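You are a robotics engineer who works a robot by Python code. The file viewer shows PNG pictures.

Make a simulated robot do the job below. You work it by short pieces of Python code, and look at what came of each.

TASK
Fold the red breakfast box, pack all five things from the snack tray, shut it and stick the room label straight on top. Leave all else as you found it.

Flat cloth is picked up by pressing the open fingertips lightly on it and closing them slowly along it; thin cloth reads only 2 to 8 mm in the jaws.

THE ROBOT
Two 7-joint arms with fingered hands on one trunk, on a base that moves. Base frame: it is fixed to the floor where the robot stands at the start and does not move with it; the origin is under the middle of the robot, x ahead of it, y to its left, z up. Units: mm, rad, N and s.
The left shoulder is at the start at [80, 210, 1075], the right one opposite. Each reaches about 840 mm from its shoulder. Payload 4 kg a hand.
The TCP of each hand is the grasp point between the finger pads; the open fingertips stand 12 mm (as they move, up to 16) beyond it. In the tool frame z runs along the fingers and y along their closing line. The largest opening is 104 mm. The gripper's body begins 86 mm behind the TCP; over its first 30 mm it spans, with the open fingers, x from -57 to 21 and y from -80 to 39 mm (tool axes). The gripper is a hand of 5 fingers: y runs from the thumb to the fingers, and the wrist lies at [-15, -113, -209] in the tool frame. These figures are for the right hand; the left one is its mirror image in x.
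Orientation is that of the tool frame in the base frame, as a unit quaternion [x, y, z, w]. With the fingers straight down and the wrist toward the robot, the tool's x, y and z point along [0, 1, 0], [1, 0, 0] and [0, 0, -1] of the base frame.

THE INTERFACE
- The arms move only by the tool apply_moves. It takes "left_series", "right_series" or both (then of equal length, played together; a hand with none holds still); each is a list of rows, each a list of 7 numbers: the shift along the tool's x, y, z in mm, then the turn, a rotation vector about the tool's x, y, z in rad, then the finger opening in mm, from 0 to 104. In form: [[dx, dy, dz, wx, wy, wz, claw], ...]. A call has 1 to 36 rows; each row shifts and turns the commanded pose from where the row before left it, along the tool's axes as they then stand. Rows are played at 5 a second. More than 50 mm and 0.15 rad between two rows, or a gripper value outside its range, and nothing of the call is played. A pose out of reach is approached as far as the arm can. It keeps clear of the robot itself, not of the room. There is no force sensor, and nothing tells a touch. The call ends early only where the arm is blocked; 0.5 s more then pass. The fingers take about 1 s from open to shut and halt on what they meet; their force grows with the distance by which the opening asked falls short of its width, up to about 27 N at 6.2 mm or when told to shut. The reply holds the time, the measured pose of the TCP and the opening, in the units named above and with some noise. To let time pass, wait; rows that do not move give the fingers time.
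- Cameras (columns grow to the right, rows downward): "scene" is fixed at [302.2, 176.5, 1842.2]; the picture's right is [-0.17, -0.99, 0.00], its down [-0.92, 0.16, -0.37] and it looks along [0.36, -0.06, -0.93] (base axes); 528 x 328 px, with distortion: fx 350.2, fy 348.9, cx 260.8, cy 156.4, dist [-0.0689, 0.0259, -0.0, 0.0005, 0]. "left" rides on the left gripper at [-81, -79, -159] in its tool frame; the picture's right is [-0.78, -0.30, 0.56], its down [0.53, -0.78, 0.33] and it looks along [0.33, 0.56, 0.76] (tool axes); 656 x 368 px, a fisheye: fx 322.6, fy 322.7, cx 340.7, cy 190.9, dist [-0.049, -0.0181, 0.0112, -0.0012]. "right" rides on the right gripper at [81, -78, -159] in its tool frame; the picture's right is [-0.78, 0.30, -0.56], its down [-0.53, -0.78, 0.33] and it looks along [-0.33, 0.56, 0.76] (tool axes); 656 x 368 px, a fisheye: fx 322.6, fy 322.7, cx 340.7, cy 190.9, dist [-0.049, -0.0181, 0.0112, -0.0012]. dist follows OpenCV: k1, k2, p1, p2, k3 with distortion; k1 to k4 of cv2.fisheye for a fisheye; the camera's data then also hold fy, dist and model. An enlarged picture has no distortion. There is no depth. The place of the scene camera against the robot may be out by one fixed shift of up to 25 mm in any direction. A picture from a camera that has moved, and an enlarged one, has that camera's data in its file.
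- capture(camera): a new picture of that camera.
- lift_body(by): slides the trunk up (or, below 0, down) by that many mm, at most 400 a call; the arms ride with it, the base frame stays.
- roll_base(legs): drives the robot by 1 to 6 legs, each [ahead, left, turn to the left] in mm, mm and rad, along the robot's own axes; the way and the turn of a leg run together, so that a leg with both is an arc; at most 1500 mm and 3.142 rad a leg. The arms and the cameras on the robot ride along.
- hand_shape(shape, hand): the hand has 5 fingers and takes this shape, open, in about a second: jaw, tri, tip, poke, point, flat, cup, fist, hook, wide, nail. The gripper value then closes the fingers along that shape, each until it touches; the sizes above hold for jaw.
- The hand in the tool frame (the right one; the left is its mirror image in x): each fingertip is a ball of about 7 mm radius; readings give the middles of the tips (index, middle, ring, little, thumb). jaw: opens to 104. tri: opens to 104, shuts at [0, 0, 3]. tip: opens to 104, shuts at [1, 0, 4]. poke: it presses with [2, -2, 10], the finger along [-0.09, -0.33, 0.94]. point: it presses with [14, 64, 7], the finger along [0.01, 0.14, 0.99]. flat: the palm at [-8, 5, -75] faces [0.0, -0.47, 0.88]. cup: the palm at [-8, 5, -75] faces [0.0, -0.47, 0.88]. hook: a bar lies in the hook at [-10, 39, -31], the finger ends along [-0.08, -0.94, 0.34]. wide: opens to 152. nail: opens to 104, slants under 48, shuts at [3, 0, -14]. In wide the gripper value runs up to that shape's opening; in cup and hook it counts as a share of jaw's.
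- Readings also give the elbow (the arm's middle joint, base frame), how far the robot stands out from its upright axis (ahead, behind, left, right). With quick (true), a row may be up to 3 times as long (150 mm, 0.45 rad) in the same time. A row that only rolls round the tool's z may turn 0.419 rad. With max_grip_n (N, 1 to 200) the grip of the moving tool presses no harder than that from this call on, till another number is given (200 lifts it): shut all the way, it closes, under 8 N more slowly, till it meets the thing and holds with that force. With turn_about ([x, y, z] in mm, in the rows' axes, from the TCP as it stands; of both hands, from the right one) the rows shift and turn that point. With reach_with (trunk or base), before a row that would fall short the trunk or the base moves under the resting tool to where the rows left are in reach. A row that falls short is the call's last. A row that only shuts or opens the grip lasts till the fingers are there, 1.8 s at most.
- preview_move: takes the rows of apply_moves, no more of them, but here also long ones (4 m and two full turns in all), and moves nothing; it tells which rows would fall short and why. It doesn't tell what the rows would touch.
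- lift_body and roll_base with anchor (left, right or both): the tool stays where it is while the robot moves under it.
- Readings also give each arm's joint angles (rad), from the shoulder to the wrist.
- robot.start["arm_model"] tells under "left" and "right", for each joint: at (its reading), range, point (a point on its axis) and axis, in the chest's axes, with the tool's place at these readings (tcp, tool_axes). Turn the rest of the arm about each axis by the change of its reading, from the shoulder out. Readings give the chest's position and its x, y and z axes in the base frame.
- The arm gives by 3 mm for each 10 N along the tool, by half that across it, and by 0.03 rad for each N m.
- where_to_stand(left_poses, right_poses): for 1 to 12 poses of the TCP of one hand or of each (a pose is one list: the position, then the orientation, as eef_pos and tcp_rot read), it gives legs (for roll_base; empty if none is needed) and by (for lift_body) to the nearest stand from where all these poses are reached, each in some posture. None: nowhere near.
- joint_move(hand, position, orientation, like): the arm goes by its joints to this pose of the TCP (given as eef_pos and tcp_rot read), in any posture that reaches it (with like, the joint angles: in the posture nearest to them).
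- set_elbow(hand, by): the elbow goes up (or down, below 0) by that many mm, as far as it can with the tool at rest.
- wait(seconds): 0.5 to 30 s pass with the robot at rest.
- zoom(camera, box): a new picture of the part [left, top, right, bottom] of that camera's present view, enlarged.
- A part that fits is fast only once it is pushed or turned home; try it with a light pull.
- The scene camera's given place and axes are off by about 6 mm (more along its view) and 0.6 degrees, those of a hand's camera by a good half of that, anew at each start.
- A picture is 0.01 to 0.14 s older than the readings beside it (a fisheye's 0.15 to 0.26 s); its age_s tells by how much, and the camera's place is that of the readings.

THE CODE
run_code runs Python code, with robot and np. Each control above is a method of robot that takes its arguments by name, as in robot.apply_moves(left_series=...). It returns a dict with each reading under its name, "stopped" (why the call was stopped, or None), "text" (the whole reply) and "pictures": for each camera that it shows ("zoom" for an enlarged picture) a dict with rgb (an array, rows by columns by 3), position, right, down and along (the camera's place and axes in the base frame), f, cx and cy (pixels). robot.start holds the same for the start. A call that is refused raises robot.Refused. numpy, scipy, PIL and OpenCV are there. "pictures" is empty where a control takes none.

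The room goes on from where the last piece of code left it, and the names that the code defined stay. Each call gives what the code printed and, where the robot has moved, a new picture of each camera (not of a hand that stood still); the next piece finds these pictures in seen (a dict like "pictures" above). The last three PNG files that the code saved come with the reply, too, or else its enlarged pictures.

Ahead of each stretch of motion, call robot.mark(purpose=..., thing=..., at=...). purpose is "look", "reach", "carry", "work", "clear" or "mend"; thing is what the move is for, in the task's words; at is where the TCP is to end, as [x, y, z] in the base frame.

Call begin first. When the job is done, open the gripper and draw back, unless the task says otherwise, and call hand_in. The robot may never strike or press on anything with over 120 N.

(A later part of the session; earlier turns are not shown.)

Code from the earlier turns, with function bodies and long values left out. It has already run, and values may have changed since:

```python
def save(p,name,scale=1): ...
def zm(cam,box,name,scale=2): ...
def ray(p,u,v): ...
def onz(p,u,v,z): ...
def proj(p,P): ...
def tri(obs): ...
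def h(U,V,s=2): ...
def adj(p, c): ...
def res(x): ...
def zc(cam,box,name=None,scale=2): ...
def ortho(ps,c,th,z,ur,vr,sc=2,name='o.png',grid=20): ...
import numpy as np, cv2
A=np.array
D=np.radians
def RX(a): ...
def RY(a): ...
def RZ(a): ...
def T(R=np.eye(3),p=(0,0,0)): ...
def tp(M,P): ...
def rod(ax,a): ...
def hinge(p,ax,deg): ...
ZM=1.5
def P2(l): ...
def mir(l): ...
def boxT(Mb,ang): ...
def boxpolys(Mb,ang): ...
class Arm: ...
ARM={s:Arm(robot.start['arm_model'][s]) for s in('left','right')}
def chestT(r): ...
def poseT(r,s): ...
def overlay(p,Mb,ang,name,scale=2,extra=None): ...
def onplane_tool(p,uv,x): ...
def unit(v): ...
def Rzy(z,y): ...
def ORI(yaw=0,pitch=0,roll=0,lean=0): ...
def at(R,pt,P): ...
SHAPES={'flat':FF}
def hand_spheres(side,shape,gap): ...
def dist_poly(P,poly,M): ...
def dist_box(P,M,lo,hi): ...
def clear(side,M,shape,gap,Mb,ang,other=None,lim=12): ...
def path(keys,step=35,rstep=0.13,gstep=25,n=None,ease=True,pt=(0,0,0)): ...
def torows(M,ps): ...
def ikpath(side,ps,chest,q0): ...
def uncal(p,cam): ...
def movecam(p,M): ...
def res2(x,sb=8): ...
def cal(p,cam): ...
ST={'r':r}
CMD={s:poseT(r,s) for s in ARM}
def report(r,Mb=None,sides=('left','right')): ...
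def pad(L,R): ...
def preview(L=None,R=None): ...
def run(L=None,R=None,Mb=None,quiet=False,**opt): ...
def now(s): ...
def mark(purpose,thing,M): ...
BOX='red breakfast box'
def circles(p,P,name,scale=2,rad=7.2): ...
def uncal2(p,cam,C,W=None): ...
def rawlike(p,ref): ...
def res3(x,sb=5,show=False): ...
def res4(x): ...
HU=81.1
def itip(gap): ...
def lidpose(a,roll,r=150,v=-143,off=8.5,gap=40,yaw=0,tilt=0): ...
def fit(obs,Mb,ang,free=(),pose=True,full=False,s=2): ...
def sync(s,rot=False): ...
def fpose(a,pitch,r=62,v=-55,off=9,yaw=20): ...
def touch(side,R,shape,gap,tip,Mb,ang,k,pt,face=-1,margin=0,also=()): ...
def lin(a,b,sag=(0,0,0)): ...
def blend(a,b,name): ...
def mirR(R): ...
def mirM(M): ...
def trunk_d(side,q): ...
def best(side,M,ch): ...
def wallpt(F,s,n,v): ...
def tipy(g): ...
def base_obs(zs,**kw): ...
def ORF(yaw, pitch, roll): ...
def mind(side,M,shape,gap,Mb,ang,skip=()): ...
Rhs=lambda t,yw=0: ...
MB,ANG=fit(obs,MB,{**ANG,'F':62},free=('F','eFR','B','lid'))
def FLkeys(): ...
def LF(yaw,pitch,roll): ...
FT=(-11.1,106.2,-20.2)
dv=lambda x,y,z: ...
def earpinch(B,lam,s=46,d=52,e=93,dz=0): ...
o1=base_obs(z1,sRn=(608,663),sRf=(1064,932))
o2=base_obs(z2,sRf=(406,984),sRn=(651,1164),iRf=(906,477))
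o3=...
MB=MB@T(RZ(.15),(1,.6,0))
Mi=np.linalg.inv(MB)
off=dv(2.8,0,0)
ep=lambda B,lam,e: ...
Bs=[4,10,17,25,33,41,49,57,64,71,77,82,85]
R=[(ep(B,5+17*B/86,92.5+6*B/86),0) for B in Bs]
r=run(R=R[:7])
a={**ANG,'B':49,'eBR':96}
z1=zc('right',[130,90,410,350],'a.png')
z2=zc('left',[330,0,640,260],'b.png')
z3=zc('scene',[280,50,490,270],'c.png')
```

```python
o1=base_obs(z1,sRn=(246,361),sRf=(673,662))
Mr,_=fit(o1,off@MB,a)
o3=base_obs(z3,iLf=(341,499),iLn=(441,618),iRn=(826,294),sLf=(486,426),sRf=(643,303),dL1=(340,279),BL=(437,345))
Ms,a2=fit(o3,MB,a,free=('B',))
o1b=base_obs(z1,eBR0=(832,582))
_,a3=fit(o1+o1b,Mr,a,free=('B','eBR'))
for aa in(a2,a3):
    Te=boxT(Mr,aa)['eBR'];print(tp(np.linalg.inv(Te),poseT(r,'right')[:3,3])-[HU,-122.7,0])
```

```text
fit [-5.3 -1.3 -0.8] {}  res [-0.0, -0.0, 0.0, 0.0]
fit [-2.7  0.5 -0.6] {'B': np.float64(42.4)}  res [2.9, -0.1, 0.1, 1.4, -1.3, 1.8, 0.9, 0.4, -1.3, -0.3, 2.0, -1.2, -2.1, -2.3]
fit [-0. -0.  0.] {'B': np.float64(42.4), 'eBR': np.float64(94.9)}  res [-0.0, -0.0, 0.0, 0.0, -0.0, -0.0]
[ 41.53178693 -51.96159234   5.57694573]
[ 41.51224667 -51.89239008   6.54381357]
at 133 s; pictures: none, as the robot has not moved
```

```python
report(r,MB,['left'])
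MB=MB@T(RZ(-.6),(-3.3,0,0));Mi=np.linalg.inv(MB)
off=T(p=(Mr@T(p=(HU,-120,0)))[:3,3]-(MB@T(p=(HU,-120,0)))[:3,3]);print(off[:3,3])
ep=lambda B,lam,e: off@earpinch(B,lam,s=41.5,d=52,e=e)
print((Mi@ep(42.4,14.7,97))[:3,3],(Mi@CMD['right'])[:3,3])
Bs=[49,56,63,69,75,80,84]
R=[(ep(B,14.7+(B-42)*7.3/44,97+3*(B-42)/44),0) for B in Bs]
print(clear('right',R[-1][0],'jaw',3,MB,{**ANG,'B':85,'eBR':100},other=('left',CMD['left'],'jaw',88),lim=15))
r=run(R=R,Mb=MB);print(r['right_fingertips'])
```

```text
left tcp [-0.5 20.6 14.3] err [ 0.4 -3.8  4.8] [ 0.002 -0.005 -0.007] gap 87.2 q [ 0.07  0.56 -0.74  1.8  -0.04 -1.69  0.66]
    tips tool [[-6.1, 51.0, 4.3], [11.3, 50.5, 3.4], [27.1, 51.8, -0.2], [42.4, 51.6, -16.3], [1.0, -52.4, 2.7]] 
    tips [[49.9, 10.4, 11.1], [50.8, 27.8, 12.1], [53.3, 43.5, 15.7], [53.9, 58.7, 31.9], [-52.6, 25.7, 10.4]]
t 133.5 stopped None chest [105.9, -505.6, 1077.2]
[ 0.98279961 -1.30165894  0.        ]
[  77.1903972  -117.89598122   67.64525889] [  77.09070531 -116.46650208   67.40070388]
[('B', 'ltip', 9.5), ('lid', 'l2', 11.7), ('eBR', 'itip', -2.5)]
right tcp [  35.3 -113.6   50.3] err [0.6 1.7 2.2] [ 0.006 -0.004  0.   ] gap 0.2 q [ 0.46  0.76 -0.63  1.58  1.03 -1.61 -1.24]
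    tips tool [[5.5, 4.2, 3.8], [-11.3, 3.6, 3.1], [-26.9, 2.5, -0.1], [-42.5, 1.2, -11.9], [0.4, -10.1, 2.7]] 
    tips [[31.6, -109.3, 44.7], [46.9, -110.0, 51.7], [60.2, -111.1, 60.4], [70.3, -112.5, 77.2], [35.9, -123.7, 47.6]]
t 135.3 stopped None chest [105.5, -505.8, 1077.2]
[[5.5, 4.2, 3.8], [-11.3, 3.6, 3.1], [-26.9, 2.5, -0.1], [-42.5, 1.2, -11.9], [0.4, -10.1, 2.7]]
at 135 s; pictures: scene, right
```

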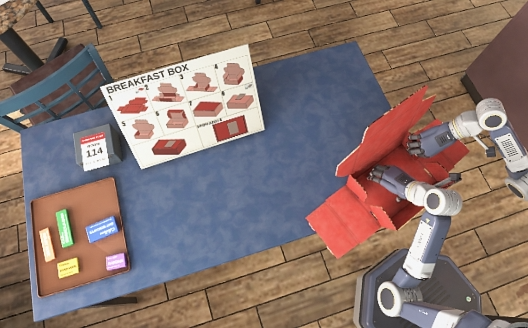

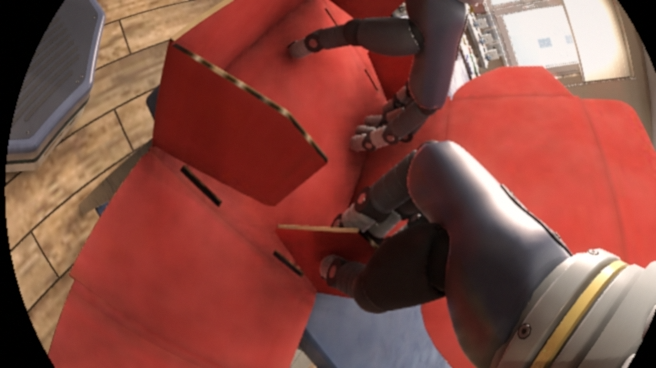

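```python
a={**ANG,'B':80,'eBR':100}
z1=zc('right',[130,90,410,350],'a.png');overlay(z1,off@MB,a,'a.png')
z2=zc('left',[330,0,640,260],'b.png');overlay(z2,MB,a,'b.png')
z3=zc('scene',[290,70,490,270],'c.png');overlay(z3,MB,a,'c.png')
```

```text
at 135 s; pictures: a.png, b.png, c.png
```

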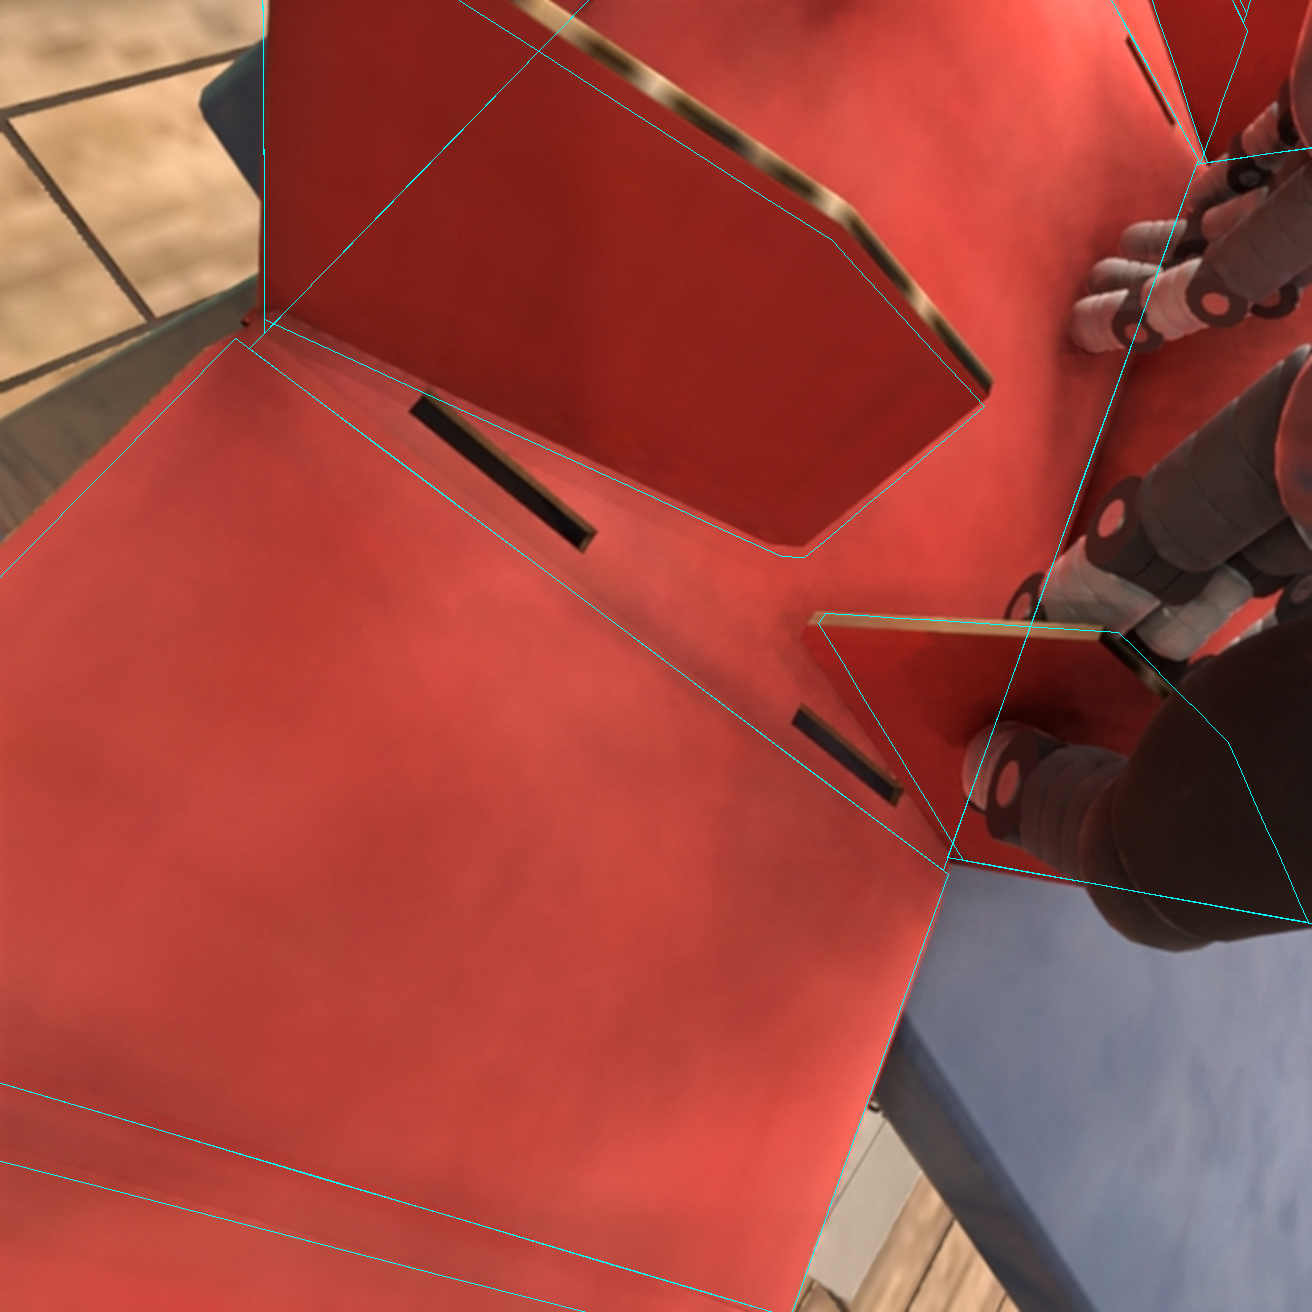

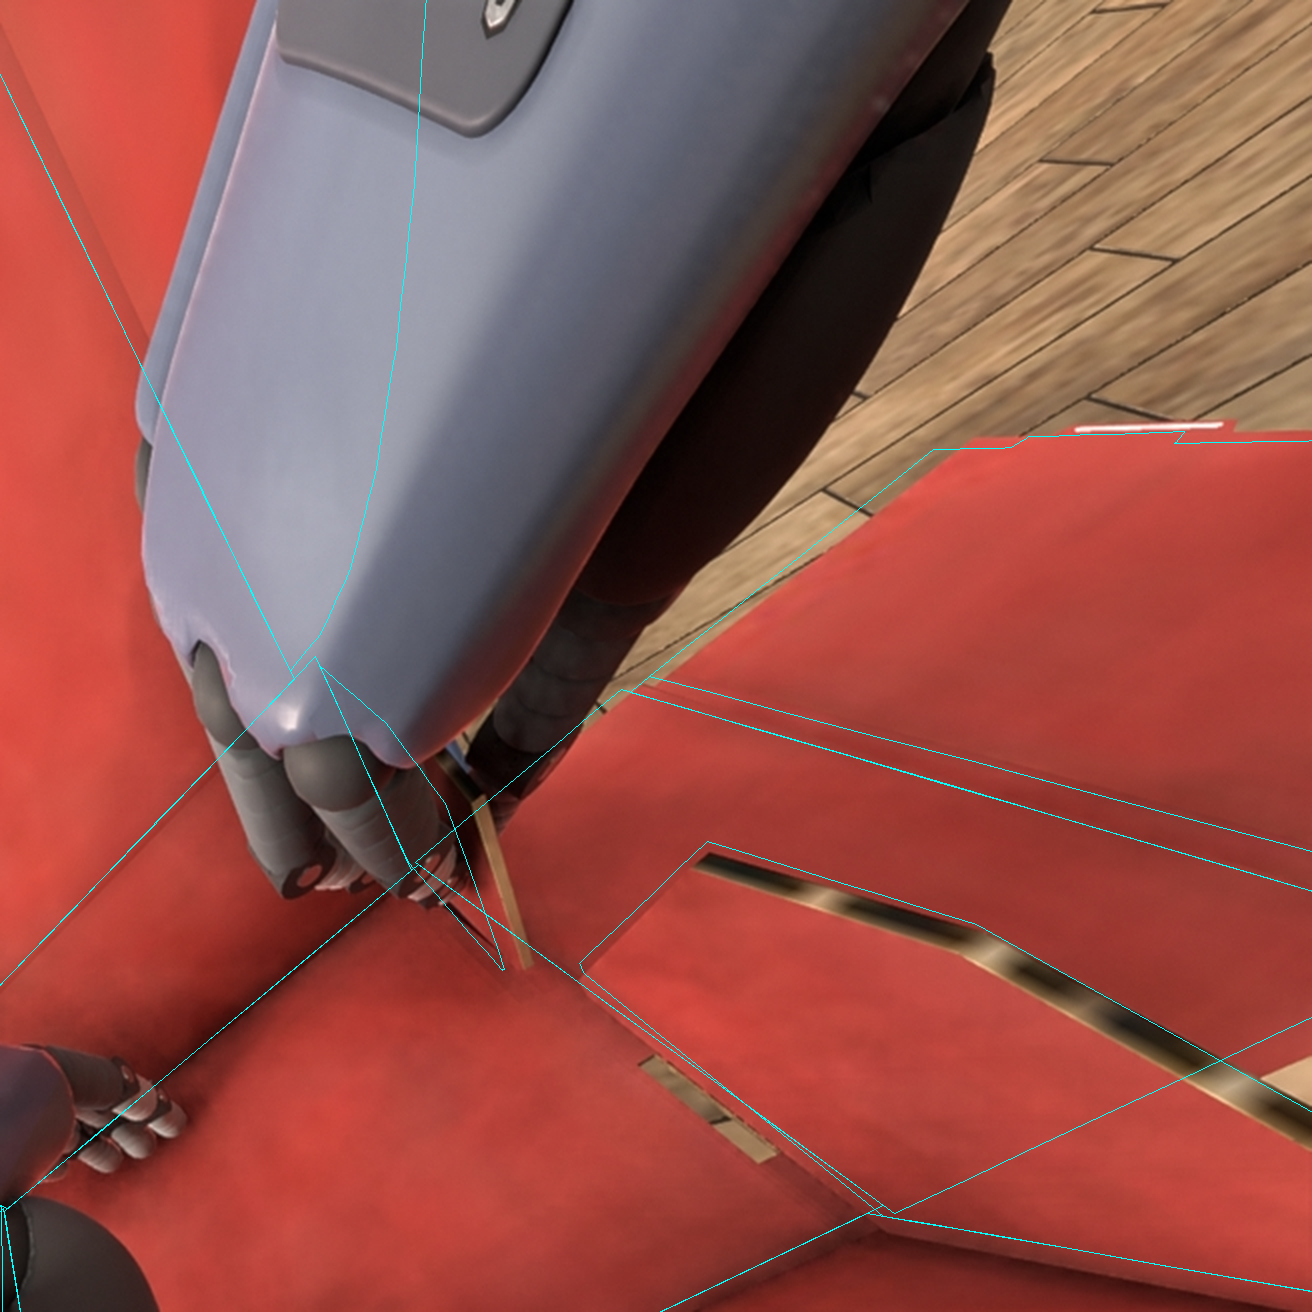

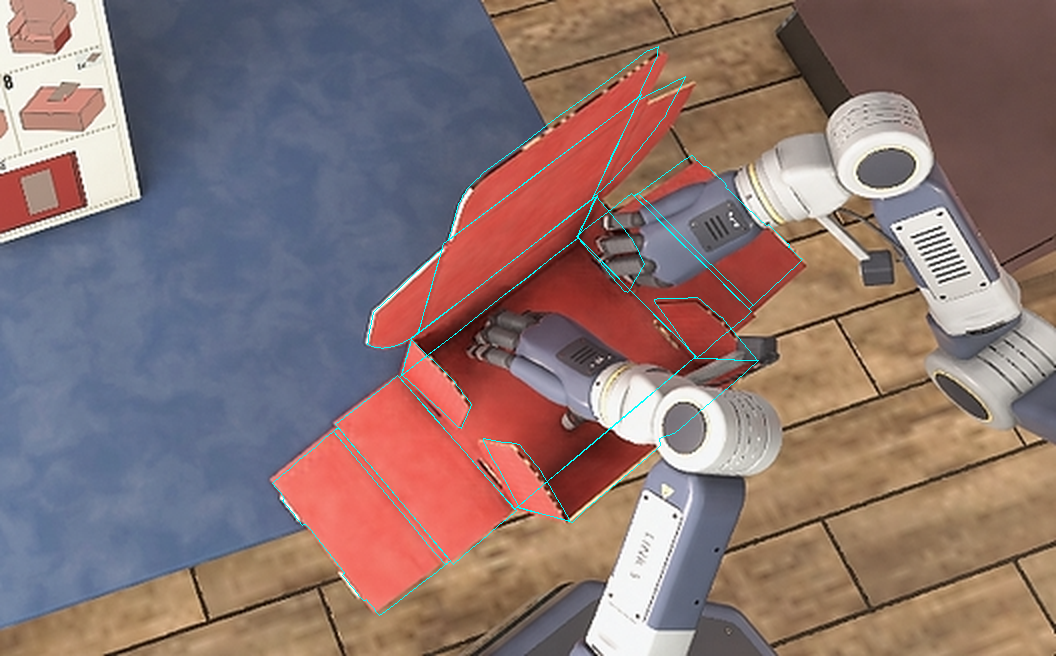

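```python
o1=base_obs(z1,sRn=(503,471),sRf=(848,754),eBR0=(810,624),eBR1=(1103,632),eFR1=(990,386),eFR2=(848,212),eFR0=(790,546))
Mr,a1=fit(o1,off@MB,a,free=('B','eBR','F','eFR'))
o3=base_obs(z3,iLf=(270,481),iLn=(378,614),iRn=(805,264),sLn=(490,471),dL1=(371,316),dR1=(693,84),BL=(413,338),FL=(569,521),eBL1=(471,406),eFL1=(516,443))
Ms,a2=fit(o3,MB,a,free=('B','F','eBL','eFL'))
o2=base_obs(z2,sRn=(708,1108),iRf=(968,438))
Ml,_=fit(o2,MB,a)
for g in (0,40,104):
    S,N=hand_spheres('left','jaw',g);print(g,[(n,s.round(0).tolist()) for n,s in zip(N,S) if n[0] in 'mt'])
print(list(SHAPES))
S,N=hand_spheres('left','jaw',104);print([(n,s.round(0).tolist()) for n,s in zip(N,S) if n[0] not in 'mtirl'])
print(ARM['left'].rng)
```

```text
fit [ 1.4  1.3 -1.5] {'B': np.float64(80.4), 'eBR': np.float64(97.6), 'F': np.float64(66.9), 'eFR': np.float64(96.7)}  res [1.1, -0.0, -0.2, 0.3, -0.5, -0.6, 0.2, 0.4, -0.2, 0.2, -0.7, 0.4, 0.1, -0.7]
fit [-0.7  1.2 -0.7] {'B': np.float64(80.9), 'F': np.float64(67.4), 'eBL': np.float64(92.0), 'eFL': np.float64(94.5)}  res [0.6, -0.5, -2.0, 0.2, -0.2, -0.5, 0.2, 2.6, 4.5, -0.6, 0.1, -2.3, 0.1, 2.0, -1.1, 0.3, -0.0, -0.0, 0.1, 0.1]
fit [-3.7 -0.5 -0.5] {}  res [0.0, -0.0, 0.0, 0.0]
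0 [('m0', [11.0, 32.0, -76.0, 11.0]), ('m0', [11.0, 32.0, -65.0, 11.0]), ('m0', [11.0, 33.0, -54.0, 10.0]), ('m0', [11.0, 34.0, -43.0, 10.0]), ('m1', [11.0, 34.0, -32.0, 10.0]), ('m1', [11.0, 29.0, -25.0, 10.0]), ('m1', [11.0, 24.0, -17.0, 9.0]), ('m2', [11.0, 19.0, -10.0, 8.0]), ('m2', [11.0, 15.0, -5.0, 8.0]), ('m2', [11.0, 11.0, -1.0, 8.0]), ('mtip', [11.0, 7.0, 4.0, 7.0]), ('t0', [-0.0, -26.0, -82.0, 19.0]), ('t0', [-0.0, -26.0, -72.0, 17.0]), ('t0', [-0.0, -26.0, -62.0, 16.0]), ('t0', [-0.0, -26.0, -52.0, 14.0]), ('t1', [-0.0, -26.0, -42.0, 12.0]), ('t1', [-0.0, -23.0, -33.0, 12.0]), ('t1', [-0.0, -19.0, -23.0, 11.0]), ('t2', [-0.0, -16.0, -14.0, 10.0]), ('t2', [-0.0, -13.0, -8.0, 9.0]), ('t2', [-0.0, -11.0, -3.0, 8.0]), ('ttip', [-0.0, -8.0, 3.0, 7.0])]
40 [('m0', [11.0, 32.0, -76.0, 11.0]), ('m0', [11.0, 35.0, -66.0, 11.0]), ('m0', [11.0, 38.0, -56.0, 10.0]), ('m0', [11.0, 42.0, -46.0, 10.0]), ('m1', [11.0, 45.0, -35.0, 10.0]), ('m1', [11.0, 42.0, -27.0, 10.0]), ('m1', [11.0, 39.0, -20.0, 9.0]), ('m2', [11.0, 36.0, -12.0, 8.0]), ('m2', [11.0, 33.0, -6.0, 8.0]), ('m2', [11.0, 30.0, -1.0, 8.0]), ('mtip', [11.0, 27.0, 4.0, 7.0]), ('t0', [-0.0, -26.0, -82.0, 19.0]), ('t0', [-0.0, -28.0, -72.0, 17.0]), ('t0', [-0.0, -29.0, -63.0, 16.0]), ('t0', [-0.0, -31.0, -53.0, 14.0]), ('t1', [-0.0, -32.0, -43.0, 12.0]), ('t1', [-0.0, -32.0, -34.0, 12.0]), ('t1', [-0.0, -31.0, -24.0, 11.0]), ('t2', [-0.0, -31.0, -15.0, 10.0]), ('t2', [-0.0, -30.0, -9.0, 9.0]), ('t2', [-0.0, -29.0, -3.0, 8.0]), ('ttip', [-0.0, -28.0, 3.0, 7.0])]
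104 [('m0', [11.0, 32.0, -76.0, 11.0]), ('m0', [11.0, 40.0, -67.0, 11.0]), ('m0', [11.0, 47.0, -58.0, 10.0]), ('m0', [11.0, 54.0, -50.0, 10.0]), ('m1', [11.0, 62.0, -41.0, 10.0]), ('m1', [11.0, 62.0, -32.0, 10.0]), ('m1', [11.0, 63.0, -23.0, 9.0]), ('m2', [11.0, 63.0, -14.0, 8.0]), ('m2', [11.0, 62.0, -8.0, 8.0]), ('m2', [11.0, 60.0, -2.0, 8.0]), ('mtip', [11.0, 59.0, 4.0, 7.0]), ('t0', [-0.0, -26.0, -82.0, 19.0]), ('t0', [-0.0, -30.0, -73.0, 17.0]), ('t0', [-0.0, -34.0, -64.0, 16.0]), ('t0', [-0.0, -38.0, -54.0, 14.0]), ('t1', [-0.0, -42.0, -45.0, 12.0]), ('t1', [-0.0, -46.0, -36.0, 12.0]), ('t1', [-0.0, -50.0, -26.0, 11.0]), ('t2', [-0.0, -54.0, -17.0, 10.0]), ('t2', [-0.0, -56.0, -11.0, 9.0]), ('t2', [-0.0, -57.0, -4.0, 8.0]), ('ttip', [-0.0, -59.0, 2.0, 7.0])]
['flat']
[('palm', [42.0, 18.0, -80.0, 15.0]), ('palm', [25.0, 18.0, -80.0, 15.0]), ('palm', [8.0, 18.0, -80.0, 15.0]), ('palm', [-8.0, 18.0, -80.0, 15.0]), ('palm', [40.0, 6.0, -87.0, 16.0]), ('palm', [24.0, 6.0, -87.0, 16.0]), ('palm', [8.0, 6.0, -87.0, 16.0]), ('palm', [-6.0, 6.0, -87.0, 16.0]), ('palm', [39.0, -7.0, -94.0, 17.0]), ('palm', [24.0, -7.0, -94.0, 17.0]), ('palm', [9.0, -7.0, -94.0, 17.0]), ('palm', [-5.0, -7.0, -94.0, 17.0]), ('palm', [37.0, -20.0, -101.0, 18.0]), ('palm', [23.0, -20.0, -101.0, 18.0]), ('palm', [10.0, -20.0, -101.0, 18.0]), ('palm', [-4.0, -20.0, -101.0, 18.0]), ('palm', [36.0, -32.0, -108.0, 19.0]), ('palm', [23.0, -32.0, -108.0, 19.0]), ('palm', [10.0, -32.0, -108.0, 19.0]), ('palm', [-2.0, -32.0, -108.0, 19.0]), ('wrist', [15.0, -48.0, -123.0, 37.0]), ('wrist', [15.0, -70.0, -152.0, 42.0]), ('wrist', [15.0, -92.0, -181.0, 45.0]), ('wrist', [15.0, -113.0, -209.0, 58.0]), ('cam', [-85.0, -85.0, -168.0, 26.0]), ('cam', [-55.0, -80.0, -162.0, 11.0]), ('cam', [-35.0, -78.0, -160.0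, 11.0])]
[[-1.8675   1.8675 ]
 [-1.15192  2.16421]
 [-2.56563  2.56563]
 [ 0.03491  2.56563]
 [-2.86234  2.86234]
 [-2.00713  2.00713]
 [-3.00197  3.00197]]
at 135 s; pictures: none, as the robot has not moved
```

```python
MB=MB@T(RZ(-.8),(-1.2,.7,0));Mi=np.linalg.inv(MB)
ANG.update(B=81,F=67,eBR=98,eBL=92,eFL=94.5,eFR=96.5)
ch=chestT(ST['r']);print((Mi@ch)[:3,3])
mt=lambda g,s='left': A((11 if s=='left' else -11,7+g/2,4.))
for yaw in(-40,-55,-70,-90):
    print(yaw,[ (p,best('left',MB@at(ORI(yaw,p),mt(104),(-55,275,-14)),ch)) for p in (40,50,60,70,80)])
for yaw in(-55,-70,-90):
    print(yaw,[ (p,best('left',MB@at(ORI(yaw,p),mt(104),(10,135,140)),ch)) for p in (0,15,30,45)],[ (p,best('left',MB@at(ORI(yaw,p),mt(10),(10,110,30)),ch)) for p in (-15,0,15)])
print(best('left',MB@mirM(at(ORI(50,28),FT,(-55,-265,-12))),ch))
for yaw,p in((-55,60),(-55,70),(-70,60),(-70,70)):
  for g in (40,104):
    M=MB@at(ORI(yaw,p),mt(g),(-55,278,-18));print(yaw,p,g,clear('left',M,'jaw',g,MB,ANG,lim=25))
```

```text
[-487.46079808    3.42410476  297.2       ]
-40 [(40, 'body'), (50, 'body'), (60, '0.10'), (70, '0.23'), (80, '0.20')]
-55 [(40, '0.22'), (50, '0.22'), (60, '0.22'), (70, '0.23'), (80, '0.13')]
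-70 [(40, '0.29'), (50, '0.31'), (60, '0.21'), (70, '0.06'), (80, 'FAIL40')]
-90 [(40, '0.18'), (50, '0.02'), (60, 'FAIL55'), (70, 'FAIL116'), (80, 'FAIL169')]
-55 [(0, '0.71'), (15, '0.63'), (30, '0.62'), (45, '0.63')] [(-15, '0.74'), (0, '0.79'), (15, '0.72')]
-70 [(0, '0.65'), (15, '0.68'), (30, '0.64'), (45, '0.61')] [(-15, '0.72'), (0, '0.82'), (15, '0.80')]
-90 [(0, '0.51'), (15, '0.49'), (30, '0.45'), (45, '0.39')] [(-15, '0.67'), (0, '0.69'), (15, '0.66')]
0.17
-55 60 40 [('iL', 'm1', -8.0)]
-55 60 104 [('iL', 'm1', -6.4)]
-55 70 40 [('iL', 'm1', -10.2)]
-55 70 104 [('iL', 'm1', -2.0)]
-70 60 40 [('iL', 'i1', -8.3)]
-70 60 104 [('iL', 'm1', -4.3)]
-70 70 40 [('iL', 'm1', -8.3)]
-70 70 104 [('iL', 'm2', -0.4)]
at 135 s; pictures: none, as the robot has not moved
```

```python
H=tp(Mr,(HU,0,ZM));ax=Mr[:3,1]
def rotp(P,deg): return H+rod(ax,-D(deg))@(P-H)
M0=CMD['right'].copy()
R=[(T(M0[:3,:3],rotp(M0[:3,3],d)),0) for d in (2.5,4.5,6)]
print((Mi@R[-1][0])[:3,3])
r=run(R=R,Mb=MB,quiet=True)
Mh=T(p=(0,0,-1.5))@CMD['right']
r=run(R=[(CMD['right'],0)]*3+[(Mh,0)],Mb=MB,max_grip_n=200)
a={**ANG,'B':86}
z1=zc('right',[130,90,410,350],'a.png');overlay(z1,Mr,a,'a.png')
z3=zc('scene',[290,70,490,270],'c.png');overlay(z3,MB,a,'c.png')
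```

```text
[  32.90194826 -115.45362499   43.16668145]
right tcp [  33.2 -114.8   43.1] err [0.3 0.6 1.4] [ 0.007 -0.002 -0.002] gap 0.2 q [ 0.47  0.73 -0.64  1.6   1.02 -1.6  -1.24]
    tips tool [[5.9, 4.2, 4.6], [-9.5, 2.9, 2.3], [-27.0, 0.8, -0.4], [-42.5, 1.2, -11.9], [1.2, -7.6, 2.1]] 
    tips [[29.4, -110.6, 36.7], [42.8, -111.8, 44.5], [58.1, -113.8, 53.5], [68.2, -113.4, 69.9], [33.0, -122.4, 40.7]]
t 137.7 stopped None chest [105.4, -505.8, 1077.2]
at 138 s; pictures: scene, right, a.png, c.png
```

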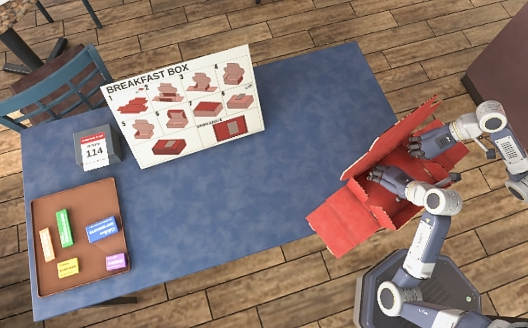

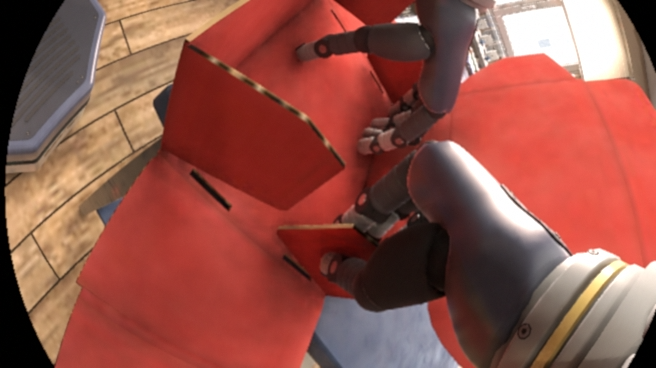

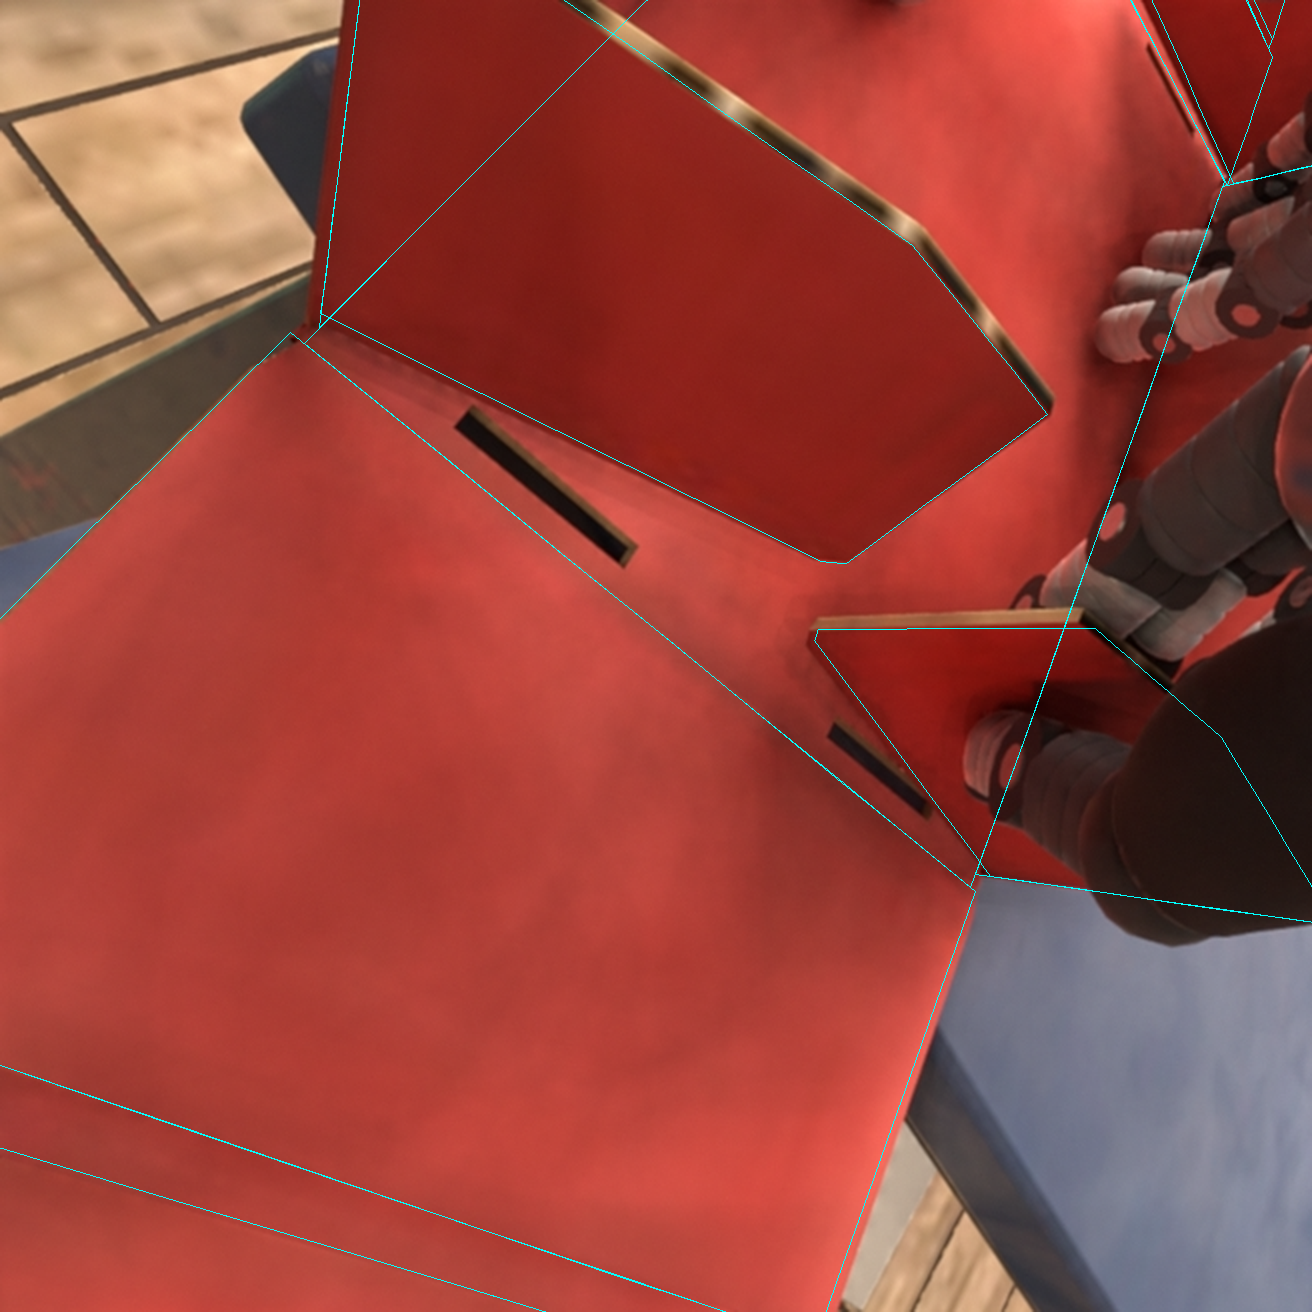

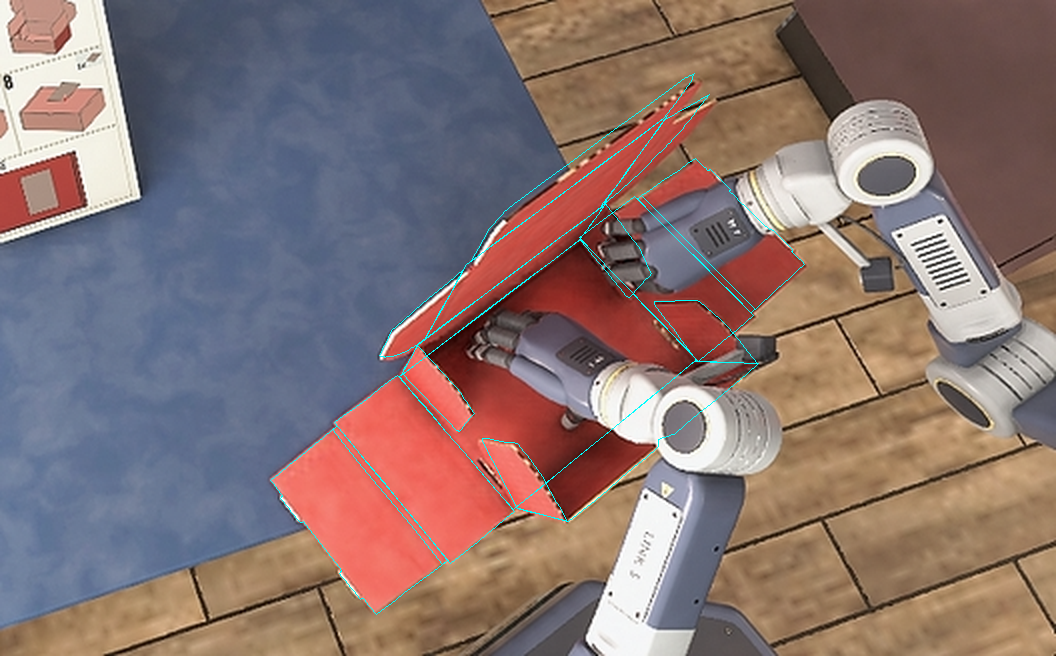

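```python
ANG.update(B=87,eBR=99)
def sang(side,th,ph,**kw):
    s='L' if side=='left' else 'R';return {**ANG,'o'+s:th,'s'+s:ph/2,'i'+s:ph/2,**kw}
def sidepose(side,th,ph,pt,yaw,pitch,gap=104,roll=0,margin=0):
    s='L' if side=='left' else 'R';sg=1 if side=='left' else -1
    R=ORI(yaw,pitch,roll);R=R if side=='left' else mirR(R)
    return touch(side,R,'jaw',gap,mt(gap,side),MB,sang(side,th,ph),'i'+s,(pt[0],sg*pt[1]),margin=margin)
AS=[(0,(-55,272),-58,62),(15,(-50,270),-59,60),(30,(-40,269),-61,55),(50,(-22,269),-66,45),(70,(-5,269),-72,33),(88,(10,269),-78,22)]
oth=('right',CMD['right'],'jaw',0)
PA=[]
for th,pt,yaw,p in AS:
    M=sidepose('left',th,0,pt,yaw,p);PA.append(M);print(th,touch.part,tp(Mi@M,mt(104)).round(0),best('left',M,ch),clear('left',M,'jaw',104,MB,sang('left',th,0),other=oth,lim=20))
L0=CMD['left']
tipat=lambda P,yaw,p,g=104: MB@at(ORI(yaw,p),mt(g),P)
K=[(dv(0,0,8)@L0,88),(dv(0,0,18)@L0,88),(dv(0,0,32)@L0,88)]
pre=dv(-24,42,-5)@PA[0]
L=K+path([K[-1],(tipat((42,40,112),-10,5),96),(tipat((-15,190,135),-38,25),104),(tipat((-72,322,70),-55,52),104),(pre,104),(dv(0,0,-4)@PA[0],104,20)],step=42,rstep=.14,pt=mt(104))
for M,g in L: print(tp(Mi@M,mt(g)).round(0),clear('left',M,'jaw',g,MB,ANG,other=oth,lim=18))
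preview(L=L)
```

```text
0 m1 [-55. 272. -28.] 0.25 [('iL', 'm1', -0.2)]
15 m1 [-50. 271.  18.] 0.25 [('iL', 'm1', -0.0)]
30 m1 [-40. 259.  58.] 0.29 [('iL', 'm1', -0.0)]
50 itip [-22. 228. 103.] 0.40 [('iL', 'itip', -0.1)]
70 itip [ -5. 187. 132.] 0.53 [('iL', 'itip', -0.1)]
88 itip [ 10. 142. 144.] 0.59 [('iL', 'itip', -0.1)]
[55. 32. 14.] [('base', 'ttip', 4.2), ('B', 'm1', 12.1), ('table', 'ttip', 7.2)]
[55. 32. 24.] [('base', 'ttip', 14.2), ('B', 'm1', 12.6), ('lid', 'm1', 17.5), ('table', 'ttip', 17.2)]
[55. 32. 38.] [('B', 'm1', 13.4), ('lid', 'm1', 13.5)]
[52. 33. 61.] []
[ 44.  38. 101.] []
[ 33.  46. 116.] []
[ 22.  68. 123.] []
[ 11. 102. 129.] [('eFL', 'ttip', 16.7)]
[  1. 140. 133.] []
[-10. 177. 135.] []
[-23. 210. 133.] []
[-39. 248. 124.] []
[-55. 285. 108.] []
[-67. 313.  88.] []
[-72. 322.  66.] []
[-74. 321.  26.] []
[-77. 318. -18.] []
[-79. 313. -33.] []
[-74. 301. -33.] []
[-62. 283. -32.] [('iL', 'm1', 9.5)]
[-55. 272. -32.] [('iL', 'm1', 3.5)]
21 rows: every row is in reach
left fingertips at the last pose, as now bent (base frame): [[365.0, -88.0, 741.0], [374.0, -74.0, 741.0], [380.0, -59.0, 743.0], [376.0, -38.0, 751.0], [327.0, -57.0, 650.0]]
at 138 s; pictures: scene
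```

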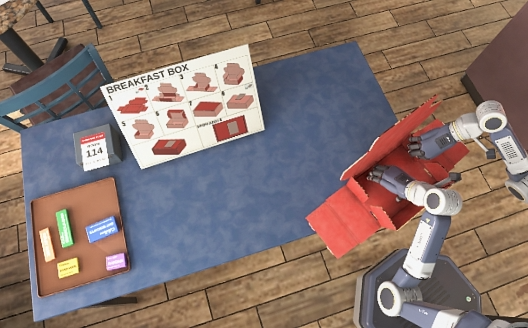

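```python
mark('reach',BOX+' (left side wall)',PA[0])
r=run(L=L[:14],Mb=MB);report(r,MB,['right'])
z3=zc('scene',[280,70,490,280],'c.png');overlay(z3,MB,ANG,'c.png')
pl=cal(robot.capture(camera='left')['pictures']['left'],'left');overlay(pl,MB,ANG,'b.png')
```

```text
left tcp [-100.1  338.6   49. ] err [ 3.  -1.2  1.1] [-0.002  0.001  0.003] gap 100.7 q [ 1.13  0.32 -0.02  1.53  1.59 -1.99 -1.29]
    tips tool [[-5.9, 55.5, 3.7], [10.3, 58.6, 3.5], [26.7, 59.8, -0.5], [41.7, 54.7, -17.2], [-0.3, -60.3, 2.0]] 
    tips [[-79.1, 303.4, 87.1], [-65.1, 312.0, 89.3], [-53.6, 323.8, 92.7], [-51.5, 345.5, 100.1], [-125.5, 369.2, 3.6]]
t 141.6 stopped None chest [104.4, -503.4, 1075.4]
right tcp [  32.2 -113.    43.6] err [-0.7  2.4  1.9] [0.003 0.001 0.001] gap 0.2 q [ 0.47  0.73 -0.64  1.6   1.02 -1.61 -1.24]
    tips tool [[6.2, 4.1, 4.2], [-9.5, 2.9, 2.3], [-27.0, -0.1, 0.3], [-42.5, 1.2, -11.9], [1.2, -7.6, 2.1]] 
    tips [[27.9, -109.0, 37.4], [41.8, -110.0, 45.0], [57.4, -112.7, 53.3], [67.3, -111.3, 70.3], [32.0, -120.6, 41.2]]
t 141.6 stopped None chest [104.4, -503.4, 1075.4]
at 142 s; pictures: scene, left, c.png, b.png
```

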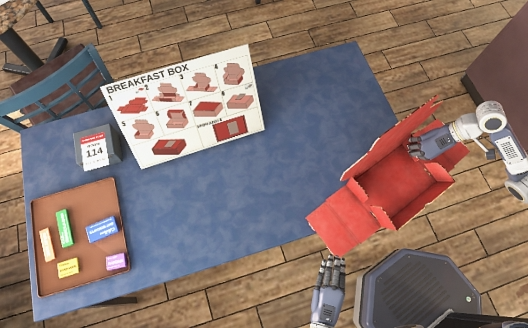

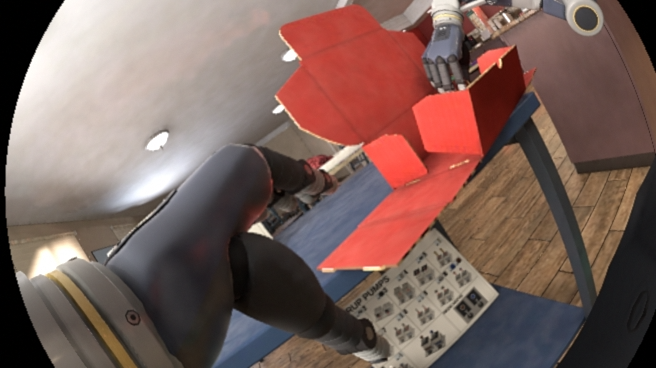

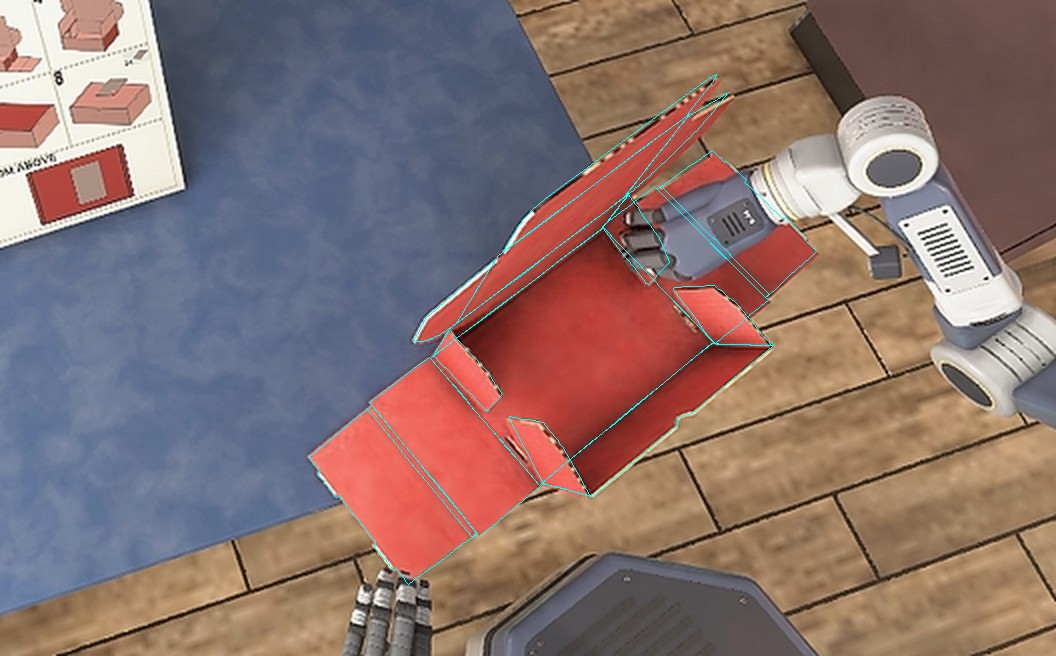

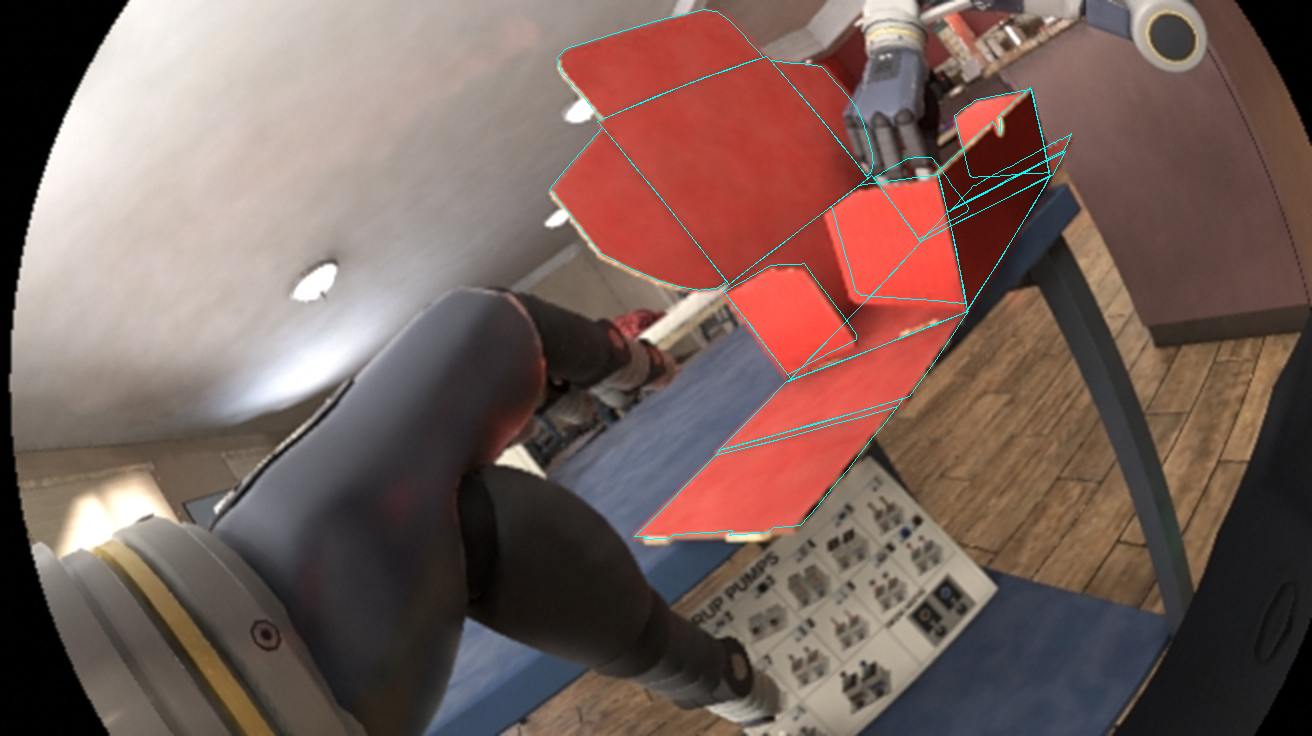

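```python
L1=L[14:]
L2=path([L1[-1],(PA[1],104),(PA[2],104)],step=20,pt=mt(104))
preview(L=L1+L2)
r=run(L=L1,Mb=MB,quiet=True)
mark('work',BOX+' (left side wall)',PA[-1])
r=run(L=L2,Mb=MB);report(r,MB,['right'])
a=sang('left',30,0)
z3=zc('scene',[280,70,490,280],'c.png');overlay(z3,MB,a,'c.png')
pl=cal(robot.capture(camera='left')['pictures']['left'],'left');overlay(pl,MB,a,'b.png')
```

```text
13 rows: every row is in reach
left fingertips at the last pose, as now bent (base frame): [[385.0, -94.0, 834.0], [396.0, -82.0, 838.0], [403.0, -67.0, 841.0], [398.0, -45.0, 846.0], [333.0, -50.0, 741.0]]
left tcp [-66.8 282.9  11.4] err [ 0.9 -2.9 -0.4] [-0.004 -0.    -0.006] gap 100.8 q [ 1.22  0.32 -0.4   1.32  1.75 -1.86 -1.51]
    tips tool [[-5.9, 55.5, 3.7], [10.3, 58.6, 3.5], [26.7, 59.8, -0.5], [41.7, 54.7, -17.2], [-0.3, -60.3, 2.0]] 
    tips [[-55.2, 249.6, 54.9], [-40.2, 256.0, 57.5], [-27.1, 266.1, 60.8], [-21.9, 287.9, 66.1], [-82.8, 311.4, -39.3]]
t 145.1 stopped None chest [104.5, -503.6, 1075.5]
right tcp [  32.4 -114.    44.2] err [-0.5  1.5  2.5] [ 0.007 -0.002 -0.002] gap 0.2 q [ 0.47  0.73 -0.64  1.6   1.02 -1.61 -1.24]
    tips tool [[6.7, 3.8, 4.1], [-11.6, 2.4, 2.0], [-27.5, -0.9, -1.0], [-42.5, 1.2, -11.9], [1.2, -8.9, 2.5]] 
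    tips [[27.6, -110.2, 37.9], [43.9, -111.5, 46.7], [57.6, -114.7, 55.3], [67.4, -112.6, 71.0], [32.3, -122.9, 41.4]]
t 145.1 stopped None chest [104.5, -503.6, 1075.5]
at 145 s; pictures: scene, left, c.png, b.png
```

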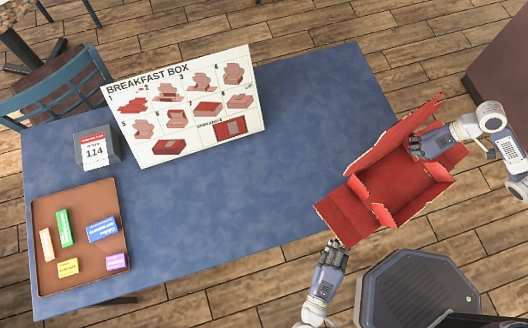

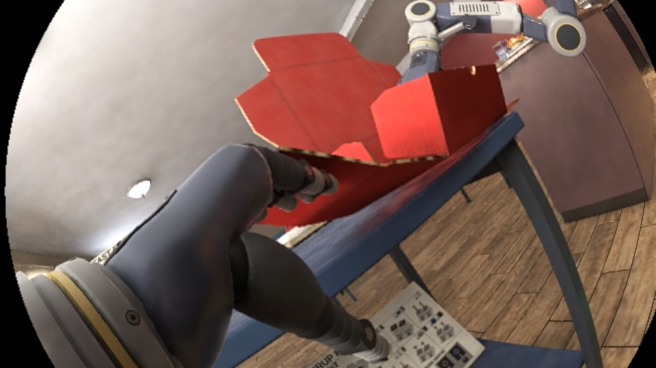

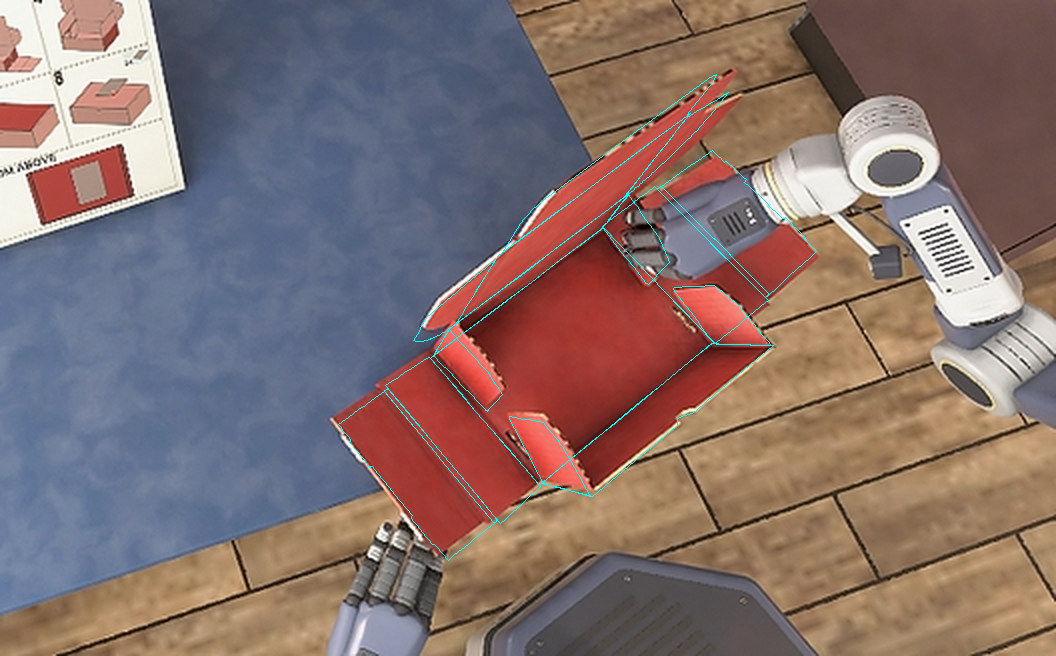

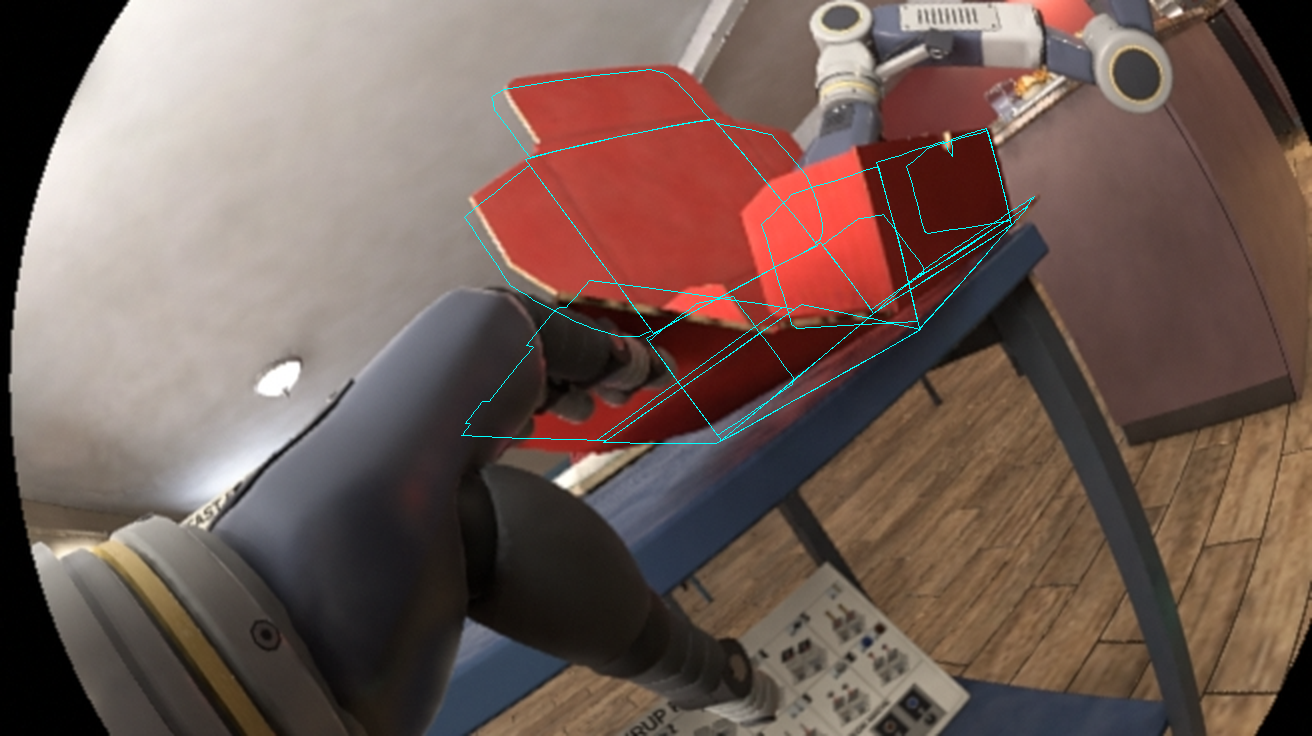

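```python
o2=base_obs(pl,dL1=(470,198),FL=(857,147),FR=(990,128),eFL1=(742,214),iLn=(556,300),lidL=(538,145))
o3=base_obs(z3,iLf=(331,419),iRn=(817,256),dL1=(424,326),dR1=(740,96),FL=(590,489),FR=(774,346),eBL1=(502,375),eFL1=(544,412))
Mt,at_=fit(o2+o3,MB,sang('left',25,0),free=('B','oL','F'),full=True)
overlay(pl,Mt,at_,'b.png');overlay(z3,Mt,at_,'c.png')
```

```text
fit [ 3.2  0.4 -1.3] {'B': np.float64(89.9), 'oL': np.float64(24.2), 'F': np.float64(65.8)} [4.6 1.  2. ] res [-0.3, 2.0, -0.8, 2.6, -3.5, -0.6, 2.3, -0.0, 0.5, -0.2, -3.9, 0.5, -2.0, -1.0, -1.0, 0.1, 12.2, -15.0, 1.5, 0.5, 1.8, 0.8, -0.6, -0.7, 1.3, 13.9, 0.4, 1.4]
at 145 s; pictures: b.png, c.png
```

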